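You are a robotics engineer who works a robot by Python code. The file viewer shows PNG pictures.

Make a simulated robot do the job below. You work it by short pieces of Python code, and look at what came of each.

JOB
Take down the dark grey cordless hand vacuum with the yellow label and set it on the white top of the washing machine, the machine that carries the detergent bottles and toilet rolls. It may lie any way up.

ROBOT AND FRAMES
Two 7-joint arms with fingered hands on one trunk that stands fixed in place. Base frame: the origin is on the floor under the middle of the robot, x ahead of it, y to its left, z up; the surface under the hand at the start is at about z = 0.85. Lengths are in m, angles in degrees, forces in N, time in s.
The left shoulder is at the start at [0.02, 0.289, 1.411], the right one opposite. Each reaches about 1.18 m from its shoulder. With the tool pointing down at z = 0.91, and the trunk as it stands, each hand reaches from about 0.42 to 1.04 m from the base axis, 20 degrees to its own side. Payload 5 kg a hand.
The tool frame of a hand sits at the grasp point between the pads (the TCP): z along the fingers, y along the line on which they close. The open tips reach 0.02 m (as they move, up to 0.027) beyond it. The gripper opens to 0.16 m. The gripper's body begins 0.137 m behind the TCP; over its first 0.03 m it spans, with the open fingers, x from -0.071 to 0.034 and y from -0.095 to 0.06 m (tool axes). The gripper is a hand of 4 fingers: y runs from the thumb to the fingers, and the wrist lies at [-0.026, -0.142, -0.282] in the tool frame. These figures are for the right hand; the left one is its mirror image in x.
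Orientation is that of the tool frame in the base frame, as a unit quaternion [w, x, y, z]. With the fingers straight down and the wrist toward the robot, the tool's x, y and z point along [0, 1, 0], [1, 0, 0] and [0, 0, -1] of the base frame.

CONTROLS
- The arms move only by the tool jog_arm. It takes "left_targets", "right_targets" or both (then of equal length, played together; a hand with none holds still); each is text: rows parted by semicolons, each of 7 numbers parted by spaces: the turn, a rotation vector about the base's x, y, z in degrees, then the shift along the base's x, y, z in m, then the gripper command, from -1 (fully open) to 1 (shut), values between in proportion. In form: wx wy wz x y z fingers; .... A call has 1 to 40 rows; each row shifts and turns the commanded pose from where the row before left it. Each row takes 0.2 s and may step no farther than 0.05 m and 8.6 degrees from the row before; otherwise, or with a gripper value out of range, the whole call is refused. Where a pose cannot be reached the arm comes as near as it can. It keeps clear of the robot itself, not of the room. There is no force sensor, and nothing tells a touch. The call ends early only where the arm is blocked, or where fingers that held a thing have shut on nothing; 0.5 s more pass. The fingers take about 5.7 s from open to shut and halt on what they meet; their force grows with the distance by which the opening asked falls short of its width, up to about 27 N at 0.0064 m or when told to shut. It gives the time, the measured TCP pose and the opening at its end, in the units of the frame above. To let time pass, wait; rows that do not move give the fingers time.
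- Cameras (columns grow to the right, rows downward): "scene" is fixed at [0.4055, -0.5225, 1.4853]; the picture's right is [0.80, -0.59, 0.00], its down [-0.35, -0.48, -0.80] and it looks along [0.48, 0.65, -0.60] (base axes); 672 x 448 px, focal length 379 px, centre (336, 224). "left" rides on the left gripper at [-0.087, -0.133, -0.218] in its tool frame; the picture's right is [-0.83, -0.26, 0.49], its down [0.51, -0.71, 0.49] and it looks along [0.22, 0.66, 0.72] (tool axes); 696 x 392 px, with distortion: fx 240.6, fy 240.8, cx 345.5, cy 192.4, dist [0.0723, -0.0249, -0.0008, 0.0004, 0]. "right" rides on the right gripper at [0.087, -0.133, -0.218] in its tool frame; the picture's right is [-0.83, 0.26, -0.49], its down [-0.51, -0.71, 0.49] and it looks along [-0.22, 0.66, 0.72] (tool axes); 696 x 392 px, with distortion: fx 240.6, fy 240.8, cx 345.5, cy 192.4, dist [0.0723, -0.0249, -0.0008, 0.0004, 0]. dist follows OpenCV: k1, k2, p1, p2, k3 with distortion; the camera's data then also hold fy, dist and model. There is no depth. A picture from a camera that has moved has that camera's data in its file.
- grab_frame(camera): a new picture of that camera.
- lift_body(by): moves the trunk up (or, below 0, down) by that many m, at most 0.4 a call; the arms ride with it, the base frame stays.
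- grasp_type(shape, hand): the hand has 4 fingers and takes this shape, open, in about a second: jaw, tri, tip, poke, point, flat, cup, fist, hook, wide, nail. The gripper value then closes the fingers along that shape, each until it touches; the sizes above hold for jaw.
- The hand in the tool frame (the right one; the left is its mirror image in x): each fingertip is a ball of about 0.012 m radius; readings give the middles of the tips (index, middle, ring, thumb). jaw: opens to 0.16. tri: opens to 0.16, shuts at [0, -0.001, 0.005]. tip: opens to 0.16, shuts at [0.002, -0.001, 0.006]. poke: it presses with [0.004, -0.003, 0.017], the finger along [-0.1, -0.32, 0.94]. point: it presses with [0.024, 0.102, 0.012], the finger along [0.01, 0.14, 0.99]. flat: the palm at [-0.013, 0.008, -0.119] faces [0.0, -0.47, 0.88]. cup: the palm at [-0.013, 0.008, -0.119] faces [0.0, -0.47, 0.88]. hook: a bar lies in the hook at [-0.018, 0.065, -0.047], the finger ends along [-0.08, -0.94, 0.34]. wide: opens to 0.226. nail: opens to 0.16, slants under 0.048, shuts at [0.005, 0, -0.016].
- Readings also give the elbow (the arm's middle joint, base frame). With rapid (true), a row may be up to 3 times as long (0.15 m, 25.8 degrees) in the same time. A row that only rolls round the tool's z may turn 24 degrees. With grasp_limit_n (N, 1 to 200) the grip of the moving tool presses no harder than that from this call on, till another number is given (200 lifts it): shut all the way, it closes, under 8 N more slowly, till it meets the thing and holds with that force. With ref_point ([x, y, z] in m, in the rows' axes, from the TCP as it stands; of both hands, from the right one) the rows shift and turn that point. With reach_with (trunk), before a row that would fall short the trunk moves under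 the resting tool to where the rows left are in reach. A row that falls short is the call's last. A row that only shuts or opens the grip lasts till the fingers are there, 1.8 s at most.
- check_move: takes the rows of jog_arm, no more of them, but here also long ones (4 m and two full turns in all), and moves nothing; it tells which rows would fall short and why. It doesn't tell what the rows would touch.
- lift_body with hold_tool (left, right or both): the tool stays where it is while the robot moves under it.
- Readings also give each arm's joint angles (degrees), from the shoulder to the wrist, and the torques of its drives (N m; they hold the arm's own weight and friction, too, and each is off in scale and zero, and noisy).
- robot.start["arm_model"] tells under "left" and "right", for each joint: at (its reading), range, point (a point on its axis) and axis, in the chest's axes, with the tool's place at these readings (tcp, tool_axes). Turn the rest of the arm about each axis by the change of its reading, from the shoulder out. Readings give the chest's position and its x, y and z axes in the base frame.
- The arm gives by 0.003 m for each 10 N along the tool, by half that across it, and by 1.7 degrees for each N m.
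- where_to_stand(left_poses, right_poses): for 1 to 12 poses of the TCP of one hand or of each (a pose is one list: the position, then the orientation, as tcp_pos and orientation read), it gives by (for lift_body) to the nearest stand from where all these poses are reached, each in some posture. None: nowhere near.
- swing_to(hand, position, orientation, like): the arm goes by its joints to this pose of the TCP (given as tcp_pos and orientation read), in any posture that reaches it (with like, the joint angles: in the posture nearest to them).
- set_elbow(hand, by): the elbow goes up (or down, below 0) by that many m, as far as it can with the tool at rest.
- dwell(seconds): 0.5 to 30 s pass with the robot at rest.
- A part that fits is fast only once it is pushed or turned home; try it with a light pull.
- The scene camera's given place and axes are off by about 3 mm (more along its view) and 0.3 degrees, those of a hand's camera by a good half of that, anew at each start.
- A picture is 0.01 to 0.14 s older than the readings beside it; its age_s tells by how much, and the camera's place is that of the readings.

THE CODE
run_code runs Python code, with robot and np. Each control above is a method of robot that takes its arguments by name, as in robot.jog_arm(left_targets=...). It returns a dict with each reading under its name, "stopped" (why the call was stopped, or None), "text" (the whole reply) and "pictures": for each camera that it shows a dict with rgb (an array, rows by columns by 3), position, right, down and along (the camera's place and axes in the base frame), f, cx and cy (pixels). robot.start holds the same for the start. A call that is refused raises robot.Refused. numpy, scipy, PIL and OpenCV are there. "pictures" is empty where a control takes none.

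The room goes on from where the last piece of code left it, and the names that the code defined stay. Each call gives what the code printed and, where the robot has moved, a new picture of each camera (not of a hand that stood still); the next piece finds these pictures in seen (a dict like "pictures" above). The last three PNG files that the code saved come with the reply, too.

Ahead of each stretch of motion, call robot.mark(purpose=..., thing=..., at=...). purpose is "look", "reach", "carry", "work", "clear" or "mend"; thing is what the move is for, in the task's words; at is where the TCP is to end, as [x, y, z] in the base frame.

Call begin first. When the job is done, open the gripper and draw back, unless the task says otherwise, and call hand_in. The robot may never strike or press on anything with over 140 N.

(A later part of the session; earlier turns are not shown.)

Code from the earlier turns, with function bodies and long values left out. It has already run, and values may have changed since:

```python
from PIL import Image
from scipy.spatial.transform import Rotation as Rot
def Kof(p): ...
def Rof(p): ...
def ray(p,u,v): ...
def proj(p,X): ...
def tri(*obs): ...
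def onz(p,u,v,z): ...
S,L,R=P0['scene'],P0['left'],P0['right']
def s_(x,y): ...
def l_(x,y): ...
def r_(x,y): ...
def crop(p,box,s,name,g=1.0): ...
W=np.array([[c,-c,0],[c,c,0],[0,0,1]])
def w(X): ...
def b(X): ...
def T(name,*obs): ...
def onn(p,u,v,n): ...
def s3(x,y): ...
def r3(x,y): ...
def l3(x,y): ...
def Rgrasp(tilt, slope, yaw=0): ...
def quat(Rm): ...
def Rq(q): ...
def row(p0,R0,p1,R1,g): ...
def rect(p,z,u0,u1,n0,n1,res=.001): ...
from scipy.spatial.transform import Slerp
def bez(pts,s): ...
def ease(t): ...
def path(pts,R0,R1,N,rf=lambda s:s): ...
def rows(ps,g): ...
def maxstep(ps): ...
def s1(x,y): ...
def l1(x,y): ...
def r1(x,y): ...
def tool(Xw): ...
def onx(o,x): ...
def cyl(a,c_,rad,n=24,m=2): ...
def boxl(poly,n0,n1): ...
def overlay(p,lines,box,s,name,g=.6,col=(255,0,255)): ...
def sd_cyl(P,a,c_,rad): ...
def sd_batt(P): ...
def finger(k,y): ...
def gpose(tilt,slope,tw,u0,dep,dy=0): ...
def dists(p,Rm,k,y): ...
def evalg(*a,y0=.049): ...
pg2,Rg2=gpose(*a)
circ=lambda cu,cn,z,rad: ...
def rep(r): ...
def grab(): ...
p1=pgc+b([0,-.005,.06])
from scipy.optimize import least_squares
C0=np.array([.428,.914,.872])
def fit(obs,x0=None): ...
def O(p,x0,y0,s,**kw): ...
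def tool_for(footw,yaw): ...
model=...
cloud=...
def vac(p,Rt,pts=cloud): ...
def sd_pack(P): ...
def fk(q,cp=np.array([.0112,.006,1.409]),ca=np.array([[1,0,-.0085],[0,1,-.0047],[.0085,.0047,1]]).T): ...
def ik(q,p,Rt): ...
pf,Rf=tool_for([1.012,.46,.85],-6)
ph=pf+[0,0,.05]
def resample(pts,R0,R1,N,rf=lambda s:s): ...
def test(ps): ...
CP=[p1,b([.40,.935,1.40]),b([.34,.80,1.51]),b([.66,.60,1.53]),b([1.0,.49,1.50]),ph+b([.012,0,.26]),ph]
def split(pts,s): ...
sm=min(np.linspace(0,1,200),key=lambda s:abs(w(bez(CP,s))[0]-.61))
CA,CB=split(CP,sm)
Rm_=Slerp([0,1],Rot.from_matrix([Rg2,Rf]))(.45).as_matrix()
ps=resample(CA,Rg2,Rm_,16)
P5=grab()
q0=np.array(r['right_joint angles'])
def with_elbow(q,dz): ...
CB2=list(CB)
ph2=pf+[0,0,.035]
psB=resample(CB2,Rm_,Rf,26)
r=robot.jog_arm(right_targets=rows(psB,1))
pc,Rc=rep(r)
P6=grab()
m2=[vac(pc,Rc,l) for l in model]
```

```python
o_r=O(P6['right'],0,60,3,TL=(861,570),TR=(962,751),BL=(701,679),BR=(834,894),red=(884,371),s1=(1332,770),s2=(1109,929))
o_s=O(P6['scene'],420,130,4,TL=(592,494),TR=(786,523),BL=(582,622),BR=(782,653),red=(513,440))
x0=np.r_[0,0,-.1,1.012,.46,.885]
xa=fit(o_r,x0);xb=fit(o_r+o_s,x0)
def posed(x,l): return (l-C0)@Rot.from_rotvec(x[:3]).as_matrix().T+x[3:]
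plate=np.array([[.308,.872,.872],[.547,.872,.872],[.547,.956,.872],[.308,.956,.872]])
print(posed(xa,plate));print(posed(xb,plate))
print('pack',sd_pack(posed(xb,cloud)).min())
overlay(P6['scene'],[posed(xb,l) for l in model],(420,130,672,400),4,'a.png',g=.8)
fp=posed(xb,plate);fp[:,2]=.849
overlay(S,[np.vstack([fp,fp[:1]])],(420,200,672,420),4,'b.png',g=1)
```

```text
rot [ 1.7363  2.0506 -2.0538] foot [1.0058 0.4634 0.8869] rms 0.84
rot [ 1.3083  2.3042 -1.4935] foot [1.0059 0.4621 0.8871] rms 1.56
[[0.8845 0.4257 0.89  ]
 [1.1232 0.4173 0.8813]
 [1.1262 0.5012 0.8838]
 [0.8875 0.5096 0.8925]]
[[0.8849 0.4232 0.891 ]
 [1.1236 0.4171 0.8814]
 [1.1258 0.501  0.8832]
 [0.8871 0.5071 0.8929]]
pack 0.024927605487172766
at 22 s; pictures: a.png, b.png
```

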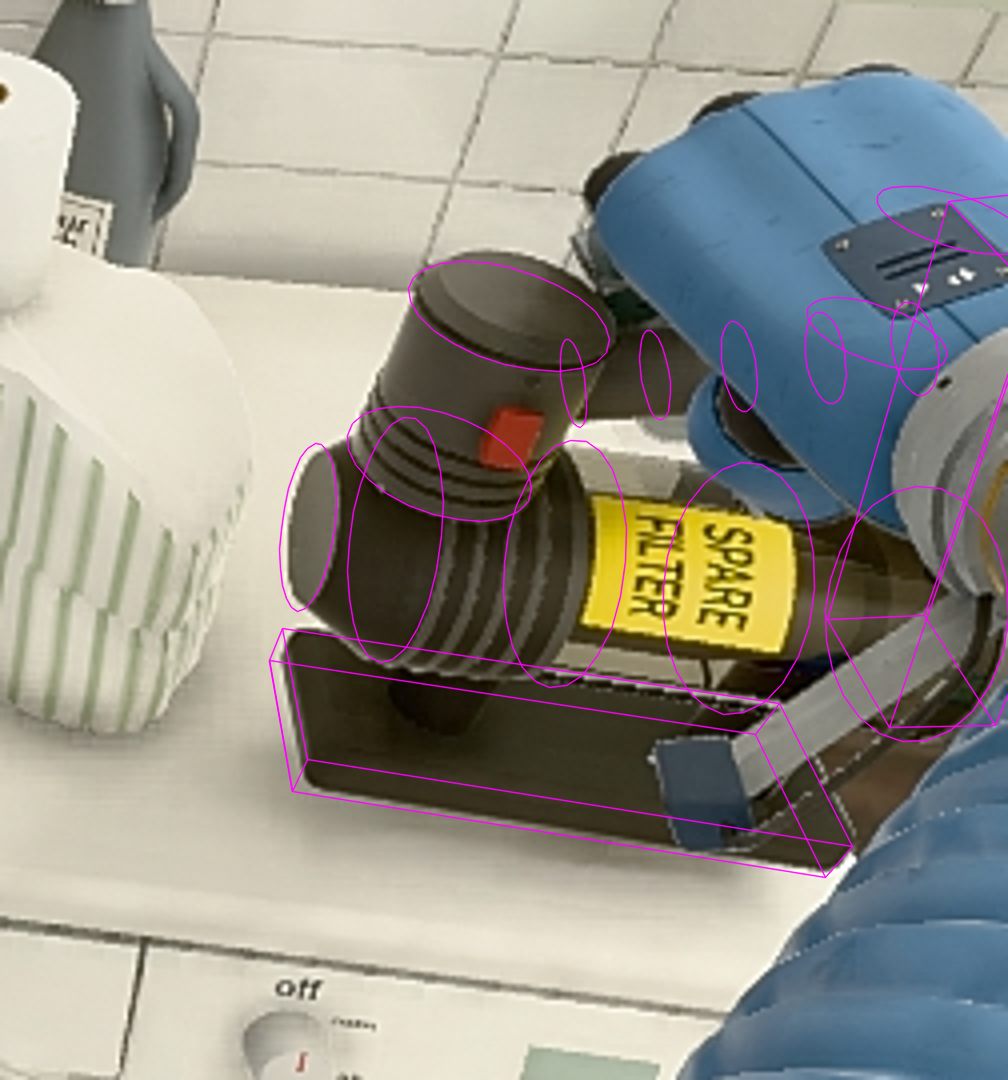

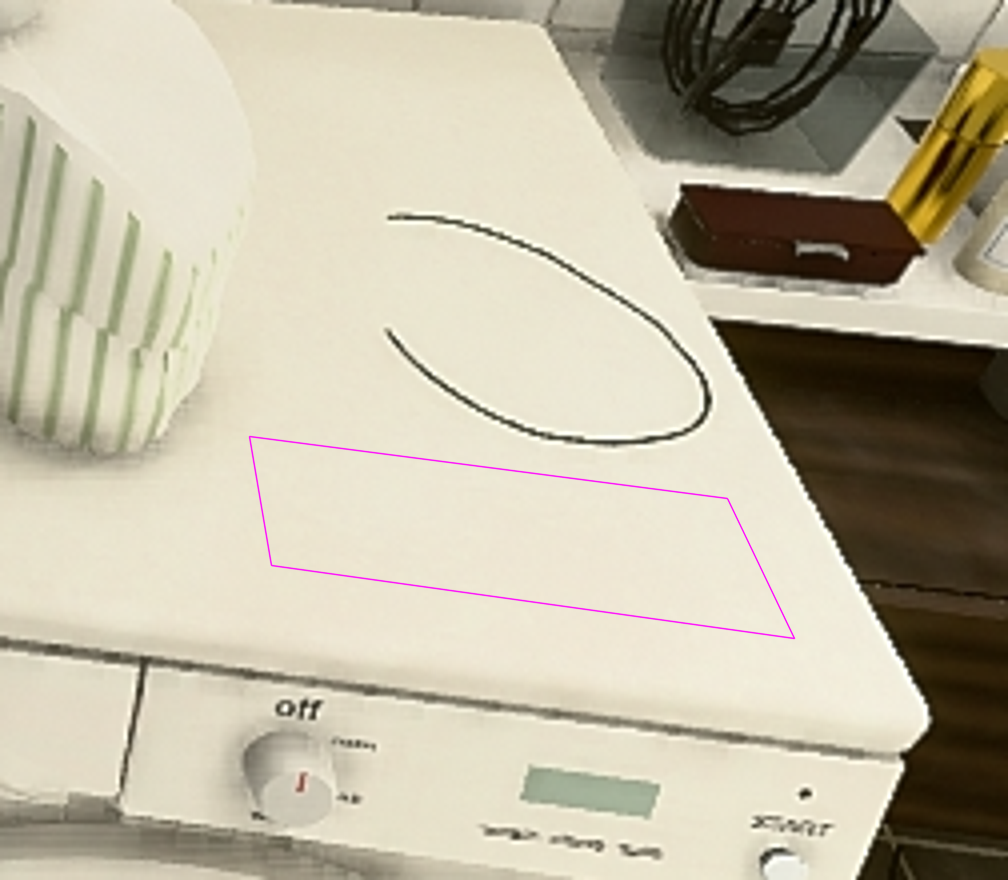

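```python
Rf2=W.T@Rot.from_rotvec([-1.2,-1.6,0],degrees=True).as_matrix()@W@Rf
pf2=ph2+b([-.001,.003,-.041])
ps=path([ph2,pf2],Rf,Rf2,8,rf=lambda s:s*1.4)
cm=robot.check_move(right_targets=rows(ps,1));print(cm['text'])
assert 'every row is in reach' in cm['text']
robot.mark(purpose='carry',thing='dark grey cordless hand vacuum',at=[float(x) for x in pf2])
r=robot.jog_arm(right_targets=rows(ps,1))
pc,Rc=rep(r);print(w(pc),w(pf2))
P7=grab()
xl=np.r_[0,0,np.radians(-2),1.011,.461,.849]
overlay(P7['scene'],[posed(xl,l) for l in model],(420,130,672,400),4,'a.png',g=.8)
overlay(P7['right'],[posed(xl,l) for l in model],(0,60,500,392),3,'c.png')
```

```text
every row is in reach
right fingertips at the last pose, as now bent (base frame): [[1.04, -0.349, 1.077], [1.059, -0.369, 1.089], [1.073, -0.383, 1.11], [1.034, -0.388, 1.064]]
t: 24.2
right_tcp_pos: [1.0396, -0.3711, 1.079]
right_orientation: [0.344, 0.24, 0.89, 0.181]
right_width: 0.0164
right_shape: jaw
right_fingertips: [[0.0106, 0.016, 0.0055], [-0.0188, 0.0108, 0.0049], [-0.0485, 0.0138, 0.0], [-0.0018, -0.0226, 0.0026]]
right_joint angles: [72.5, 32.6, 106.0, 32.2, -25.7, -40.7, -119.8]
right_joint torques: [70.21, 4.5, 21.7, 6.49, 5.45, 0.49, 0.02]
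right_elbow: [0.4, -0.5033, 1.3012]
right joints allow a turn about the tool's z of: [180.0, 0.0]
trunk travel left (down, up): [-0.412, 0.278]
chest position: [0.0117, -0.0002, 1.4095]
chest axes: [[1.0, 0.0, -0.0088], [0.0, 1.0, 0.0002], [0.0088, -0.0002, 1.0]]
stopped None
[0.9975 0.4727 1.079 ] [0.9938 0.4762 1.0762]
at 24 s; pictures: scene, right, a.png, c.png
```

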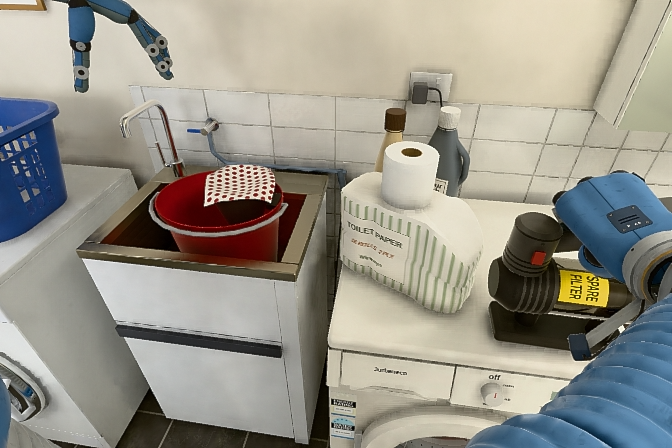

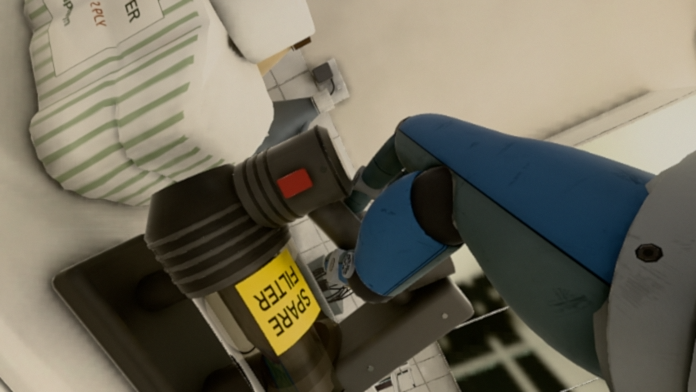

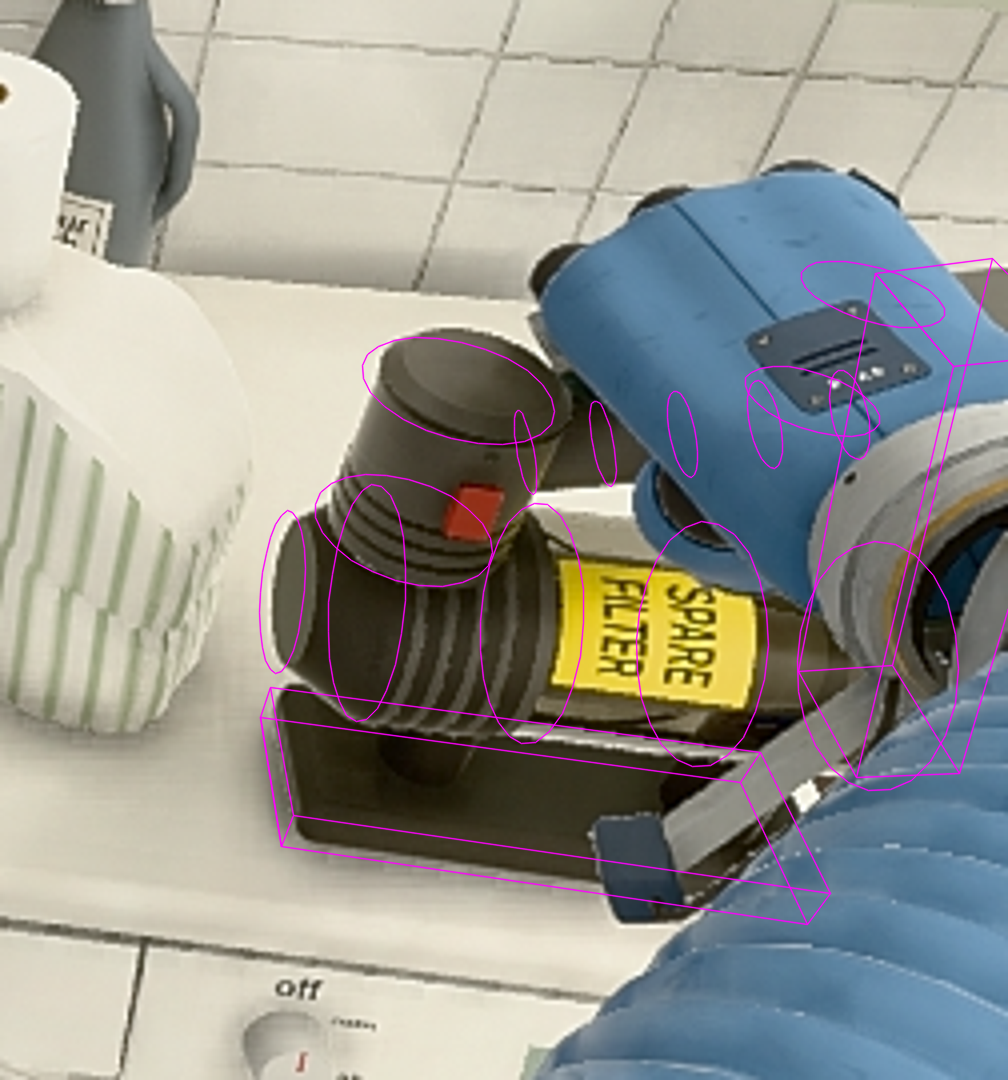

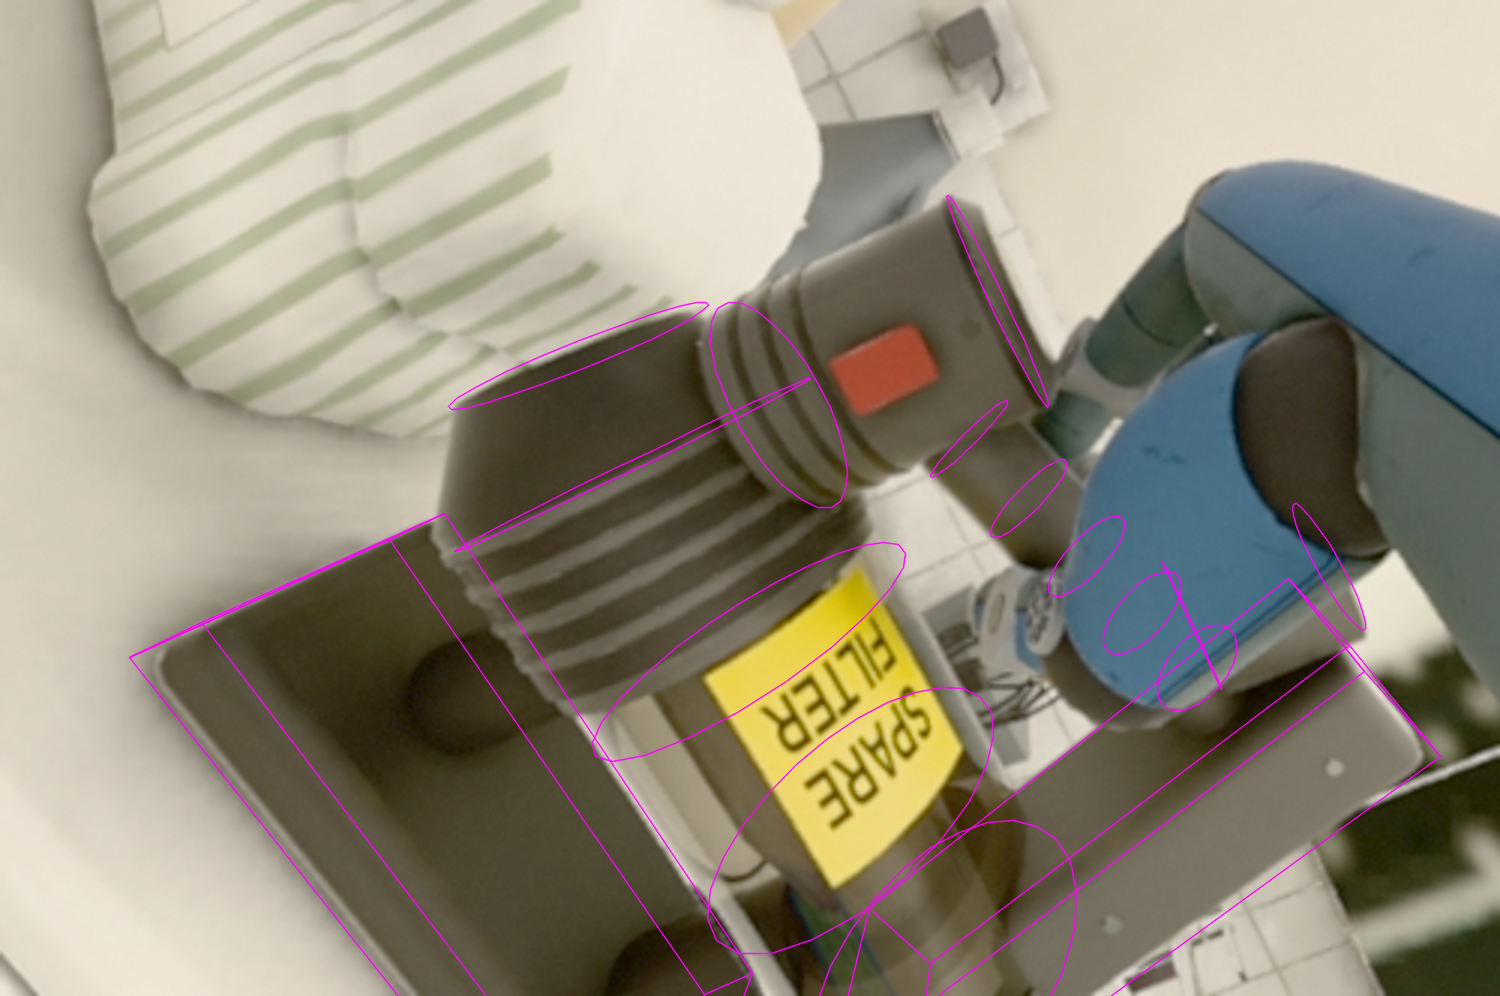

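```python
o_r=O(P7['right'],0,60,3,TL=(862,567),TR=(964,747),BL=(703,677),BR=(835,889),red=(885,370),s1=(1334,767),s2=(1112,925))
o_s=O(P7['scene'],420,130,4,TL=(558,558),TR=(744,580),BL=(553,685),BR=(747,709),red=(474,511))
xa=fit(o_r,x0);xb=fit(o_r+o_s,x0);print(posed(xb,plate))
print('cord',onz(P7['right'],735/3-.5,60+880/3-.5,.85)@W.T)
# tool pose in the vacuum's original frame
xl=np.r_[0,0,xb[2],xb[3]+.001,xb[4]-.001,xb[5]-.001]
def tov(p_,R_):
    Rx=Rot.from_rotvec(xl[:3]).as_matrix()
    return b(Rx.T@(w(p_)-xl[3:])+C0),W.T@Rx.T@W@R_
def clr(p_,R_,y): return ['%.0f %s'%(m[0]*1e3,m[1]) for m in [min((v.min(),n) for n,v in dists(*tov(p_,R_),k,(-1 if k==3 else 1)*y)[0].items() if n!='wall') for k in range(4)]]
pr=pc+[0,0,-.002]
for y in (.035,.042,.047,.052): print(y,clr(pr,Rc,y))
end=pr-Rc[:,2]*.20+[0,0,-.01]
out=path([pr,pr-Rc[:,2]*.10+Rc[:,1]*.006,end],Rc,Rc,14)
for p_,R_ in out: print(w(p_),clr(p_,R_,.047))
q=np.array(r['right_joint angles'])
for p_,R_ in out:q=ik(q,p_+[-.007,0,.007],R_)
print(q.round(0),fk(q)[2][3])
```

```text
rot [ 1.1991  0.2996 -1.4774] foot [1.0114 0.4653 0.8486] rms 0.87
rot [ 0.6522  0.435  -1.1727] foot [1.0122 0.464  0.8486] rms 1.63
[[0.8913 0.4244 0.8491]
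 [1.1303 0.4196 0.8472]
 [1.132  0.5035 0.8482]
 [0.893  0.5084 0.85  ]]
cord [1.1207 0.5465 0.85  ]
0.035 ['6 motor', '13 handle', '9 knob', '8 rail']
0.042 ['8 motor', '19 handle', '15 knob', '8 rail']
0.047 ['10 motor', '24 handle', '19 knob', '9 rail']
0.052 ['12 motor', '28 handle', '23 knob', '8 bin']
[0.9975 0.4727 1.077 ] ['10 motor', '24 handle', '19 knob', '9 rail']
[0.9963 0.4711 1.0791] ['10 motor', '23 handle', '18 knob', '11 rail']
[0.993  0.4665 1.085 ] ['10 motor', '21 handle', '15 knob', '18 handle']
[0.988  0.4594 1.094 ] ['9 motor', '20 handle', '12 knob', '17 handle']
[0.9816 0.4502 1.1052] ['7 motor', '24 handle', '9 knob', '20 handle']
[0.9743 0.4394 1.1181] ['10 motor', '31 knob', '10 knob', '29 handle']
[0.9663 0.4274 1.1318] ['23 motor', '37 knob', '18 knob', '43 handle']
[0.9581 0.4146 1.1458] ['37 motor', '46 knob', '32 knob', '60 handle']
[0.95   0.4016 1.1594] ['51 motor', '58 knob', '49 knob', '69 motor']
[0.9423 0.3889 1.1721] ['63 motor', '73 knob', '66 knob', '80 motor']
[0.9354 0.3772 1.1834] ['75 motor', '87 knob', '83 knob', '93 motor']
[0.9295 0.367  1.193 ] ['87 motor', '100 knob', '97 knob', '104 motor']
[0.9249 0.3589 1.2003] ['96 motor', '111 knob', '108 knob', '113 motor']
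[0.922  0.3536 1.2049] ['102 motor', '117 motor', '115 knob', '120 motor']
[0.9209 0.3517 1.2066] ['104 motor', '119 motor', '117 knob', '122 motor']
[ 82.  61.  95.  78. -32. -26. -98.] [ 0.2647 -0.6603  1.3798]
at 24 s; pictures: none, as the robot has not moved
```

```python
endc=pf2+[0,0,-.002]-Rf2[:,2]*.20+[0,0,-.01]
robot.mark(purpose='clear',thing='dark grey cordless hand vacuum',at=[float(x) for x in endc])
r=robot.jog_arm(right_targets='0 0 0 0 0 -0.002 0.8; 0 0 0 0 0 0 0.1')
pc,Rc=rep(r);print(w(pc))
P8=grab()
overlay(P8['scene'],[posed(xl,l) for l in model],(420,130,672,400),4,'a.png',g=.8)
overlay(P8['right'],[posed(xl,l) for l in model],(0,60,500,392),3,'c.png')
```

```text
t: 26.4
right_tcp_pos: [1.0383, -0.3698, 1.0774]
right_orientation: [0.344, 0.239, 0.89, 0.178]
right_width: 0.0731
right_shape: jaw
right_fingertips: [[0.0098, 0.0484, 0.0058], [-0.0194, 0.0492, 0.006], [-0.0484, 0.0493, -0.0002], [-0.0002, -0.0504, 0.0044]]
right_joint angles: [72.5, 32.3, 105.7, 31.9, -25.7, -40.5, -120.0]
right_joint torques: [58.79, 4.72, 17.03, 5.75, 3.71, 0.23, 0.38]
right_elbow: [0.4012, -0.5015, 1.2991]
right joints allow a turn about the tool's z of: [180.0, 0.0]
trunk travel left (down, up): [-0.412, 0.278]
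chest position: [0.0117, 0.0006, 1.4092]
chest axes: [[1.0, 0.0, -0.0077], [0.0, 1.0, -0.0002], [0.0077, 0.0002, 1.0]]
stopped None
[0.9957 0.4727 1.0774]
at 26 s; pictures: scene, right, a.png, c.png
```

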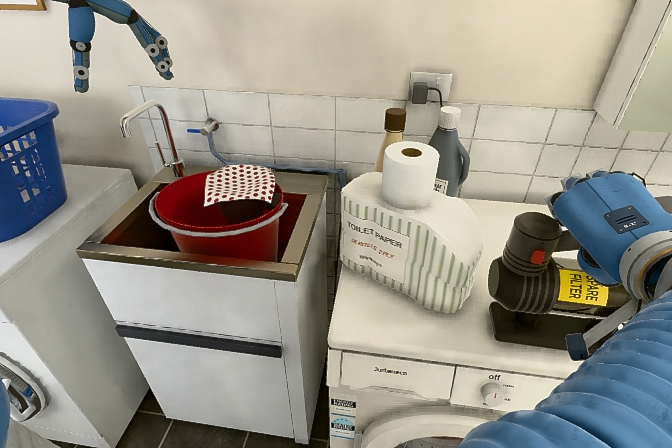

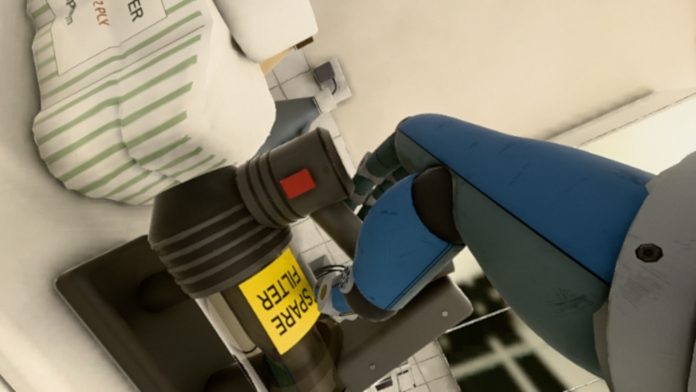

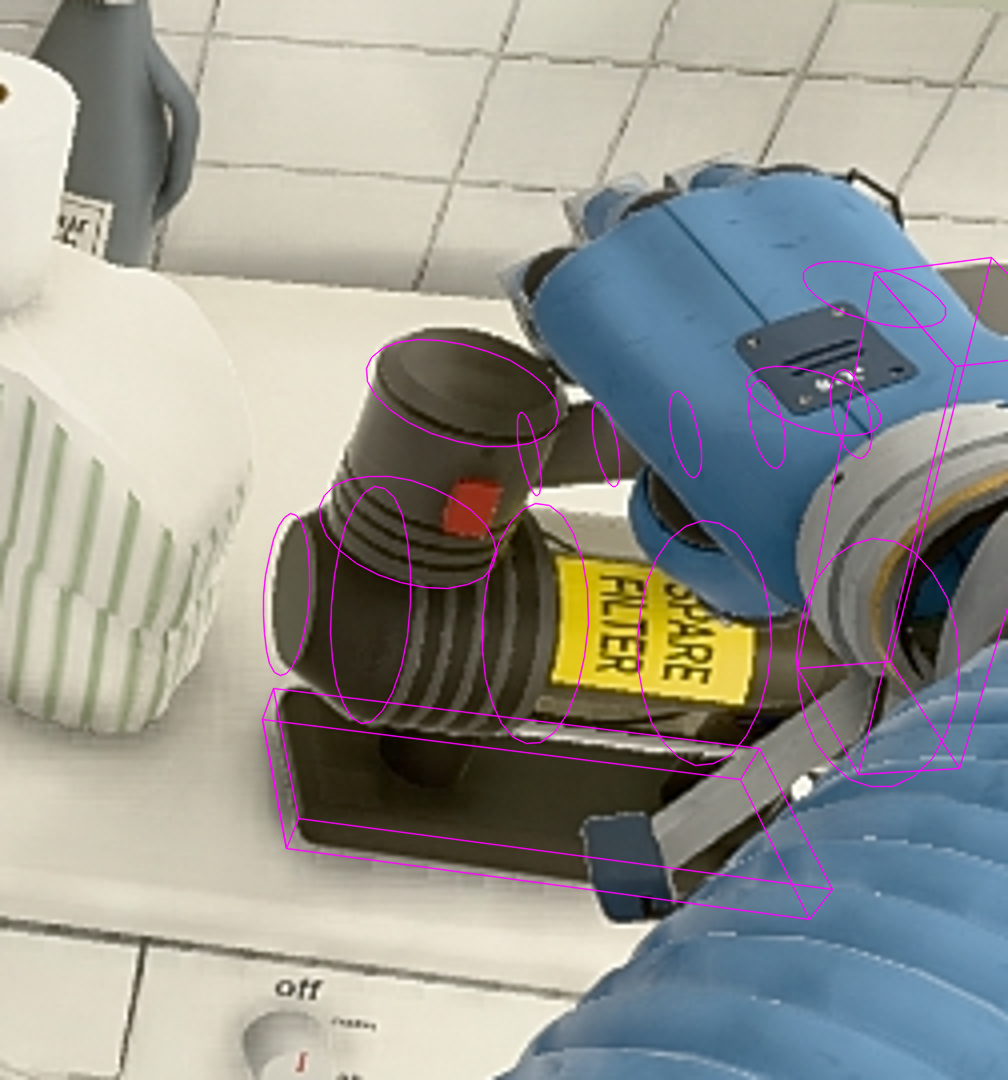

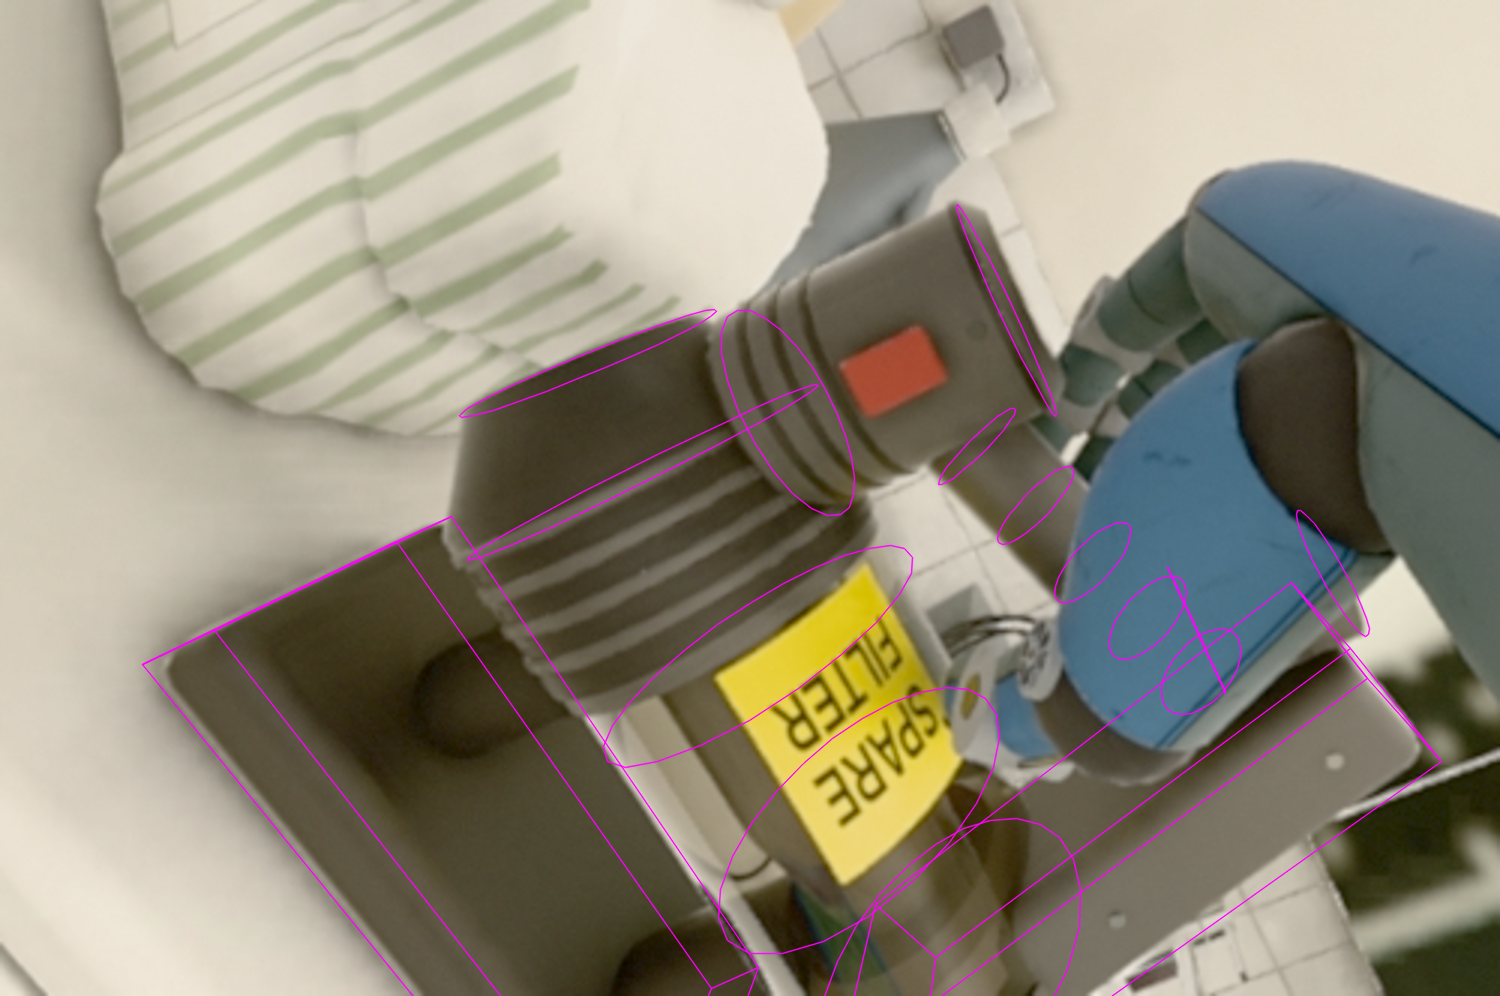

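```python
end=pc-Rc[:,2]*.20+[0,0,-.01]
out=path([pc,pc-Rc[:,2]*.10+Rc[:,1]*.008,end],Rc,Rc,14)
gs=[.1,.1,.1,0,-.15,-.35,-.6,-.8]+[-1]*6
for (p_,R_),g in zip(out[1:],gs): print(g,clr(p_,R_,.013+.04*(1-g)))
cm=robot.check_move(right_targets=rows(out,gs));assert 'every row is in reach' in cm['text'],cm['text']
r=robot.jog_arm(right_targets=rows(out,gs))
pc,Rc=rep(r);print(w(pc))
P9=grab()
overlay(P9['right'],[posed(xl,l) for l in model],(0,60,500,392),3,'c.png')
d=np.abs(P9['scene']['rgb'].astype(int)-S['rgb']).max(2).clip(0,127)*2
Image.fromarray(d.astype(np.uint8)).resize((1344,896)).save('a.png')
```

```text
0.1 ['10 motor', '25 handle', '21 knob', '12 bin']
0.1 ['10 motor', '24 handle', '18 knob', '19 handle']
0.1 ['9 motor', '23 handle', '15 knob', '18 handle']
0 ['8 motor', '31 handle', '16 knob', '24 handle']
-0.15 ['16 motor', '40 motor', '21 knob', '38 handle']
-0.35 ['33 motor', '50 knob', '35 knob', '56 handle']
-0.6 ['52 motor', '64 knob', '54 knob', '78 handle']
-0.8 ['70 motor', '80 knob', '73 knob', '94 red']
-1 ['86 motor', '97 knob', '92 knob', '109 red']
-1 ['98 motor', '108 knob', '105 knob', '120 red']
-1 ['107 motor', '119 knob', '117 knob', '130 red']
-1 ['114 motor', '128 knob', '126 knob', '139 red']
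-1 ['119 motor', '134 knob', '132 knob', '145 red']
-1 ['121 motor', '136 knob', '134 knob', '147 red']
t: 30.2
right_tcp_pos: [0.8979, -0.3958, 1.2046]
right_orientation: [0.343, 0.239, 0.891, 0.18]
right_width: 0.1549
right_shape: jaw
right_fingertips: [[0.0111, 0.0901, 0.0062], [-0.019, 0.0919, 0.0066], [-0.0477, 0.0925, 0.0], [0.0006, -0.0932, 0.0024]]
right_joint angles: [81.5, 61.3, 95.0, 79.2, -34.3, -24.7, -96.3]
right_joint torques: [47.79, 2.38, 28.2, 1.11, 2.33, 2.42, 0.45]
right_elbow: [0.2634, -0.666, 1.3796]
right joints allow a turn about the tool's z of: [360.0, -140.0]
trunk travel left (down, up): [-0.412, 0.278]
chest position: [0.0097, -0.0011, 1.4098]
chest axes: [[1.0, 0.0, -0.0066], [0.0, 1.0, 0.0005], [0.0066, -0.0005, 1.0]]
stopped None
[0.9148 0.355  1.2046]
at 30 s; pictures: scene, right, c.png, a.png
```

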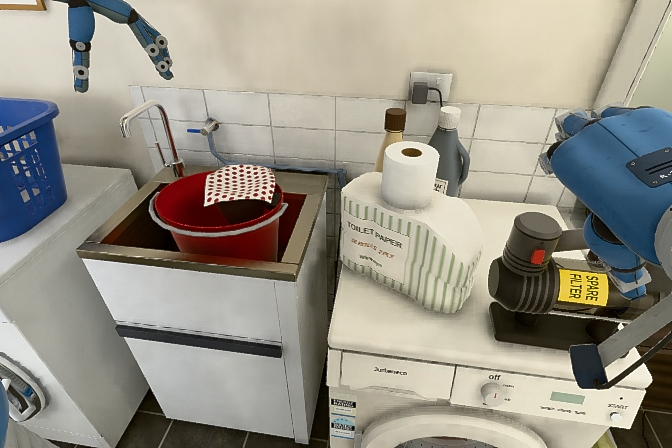

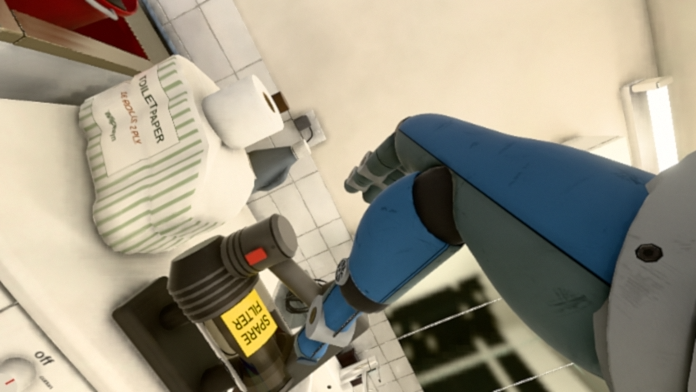

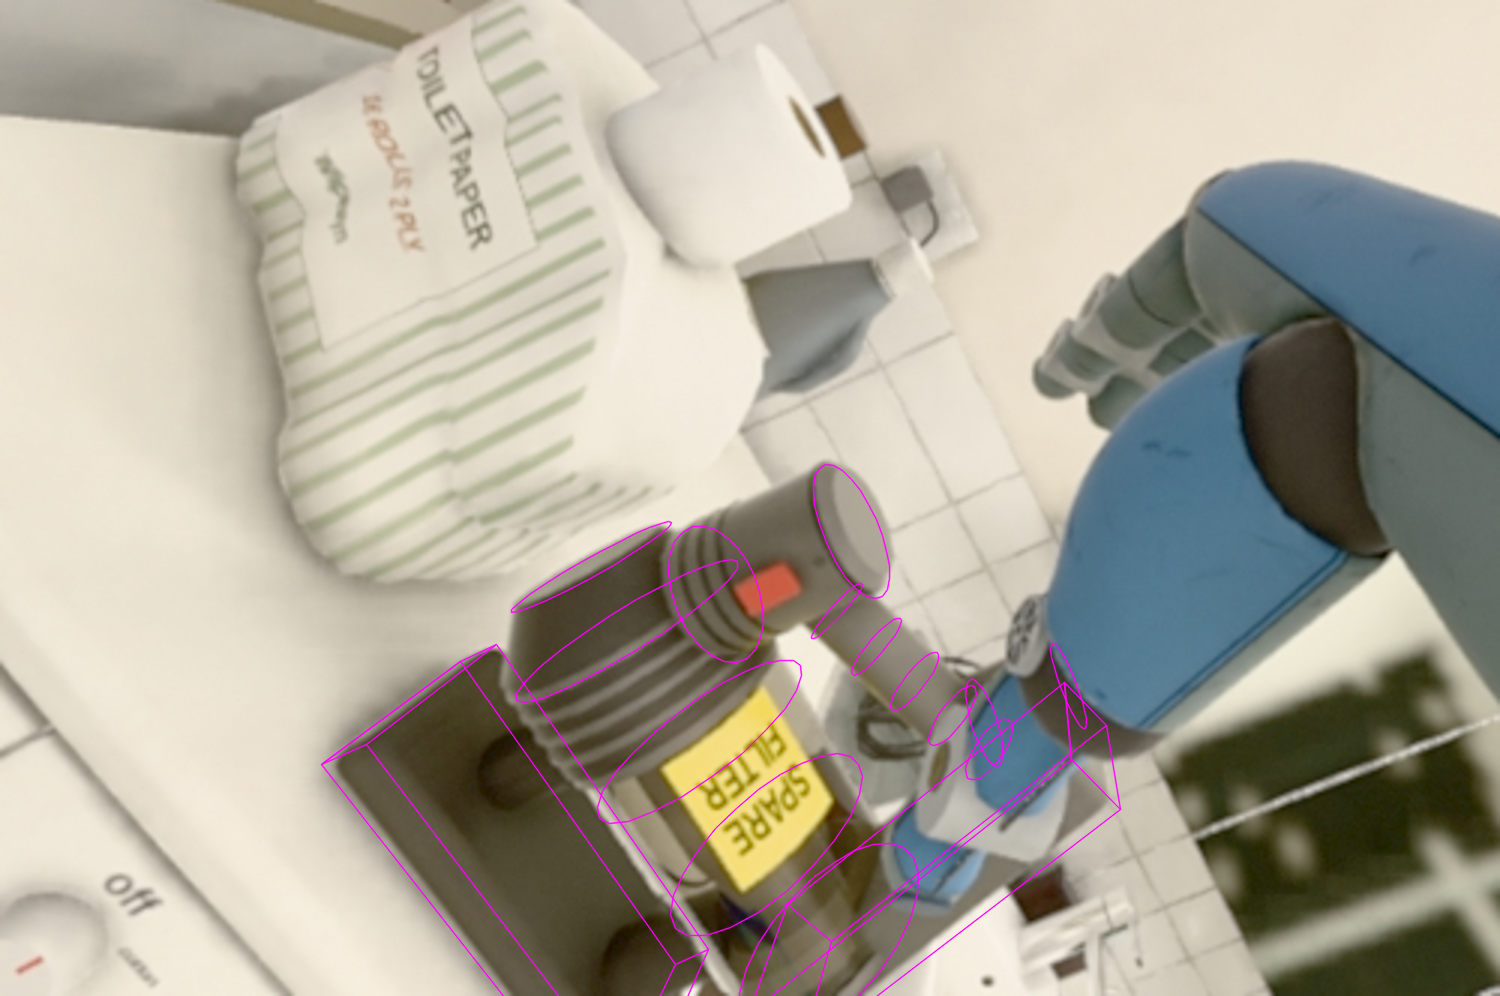

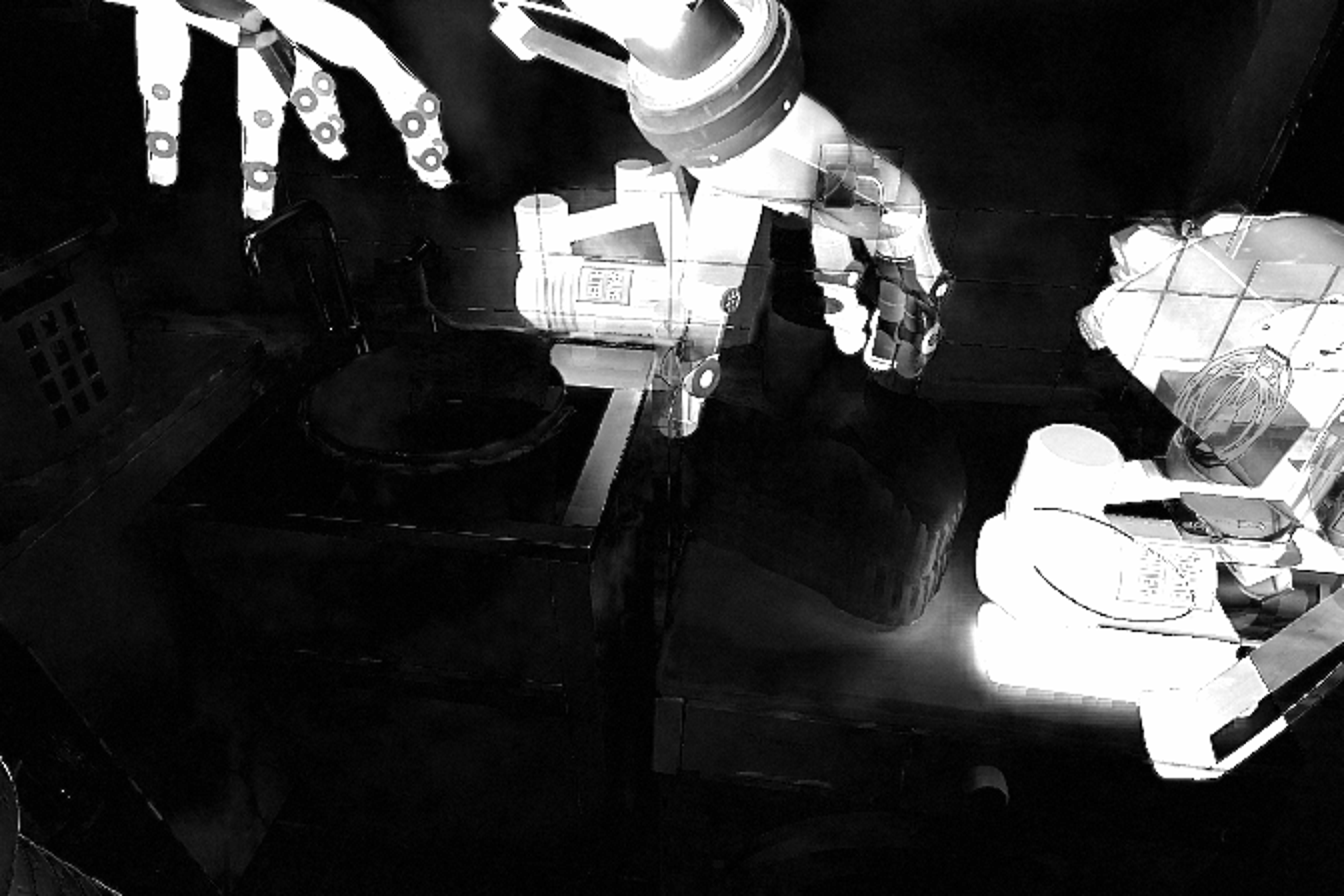

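Request:
hand_in()

```text
Handed in.
```

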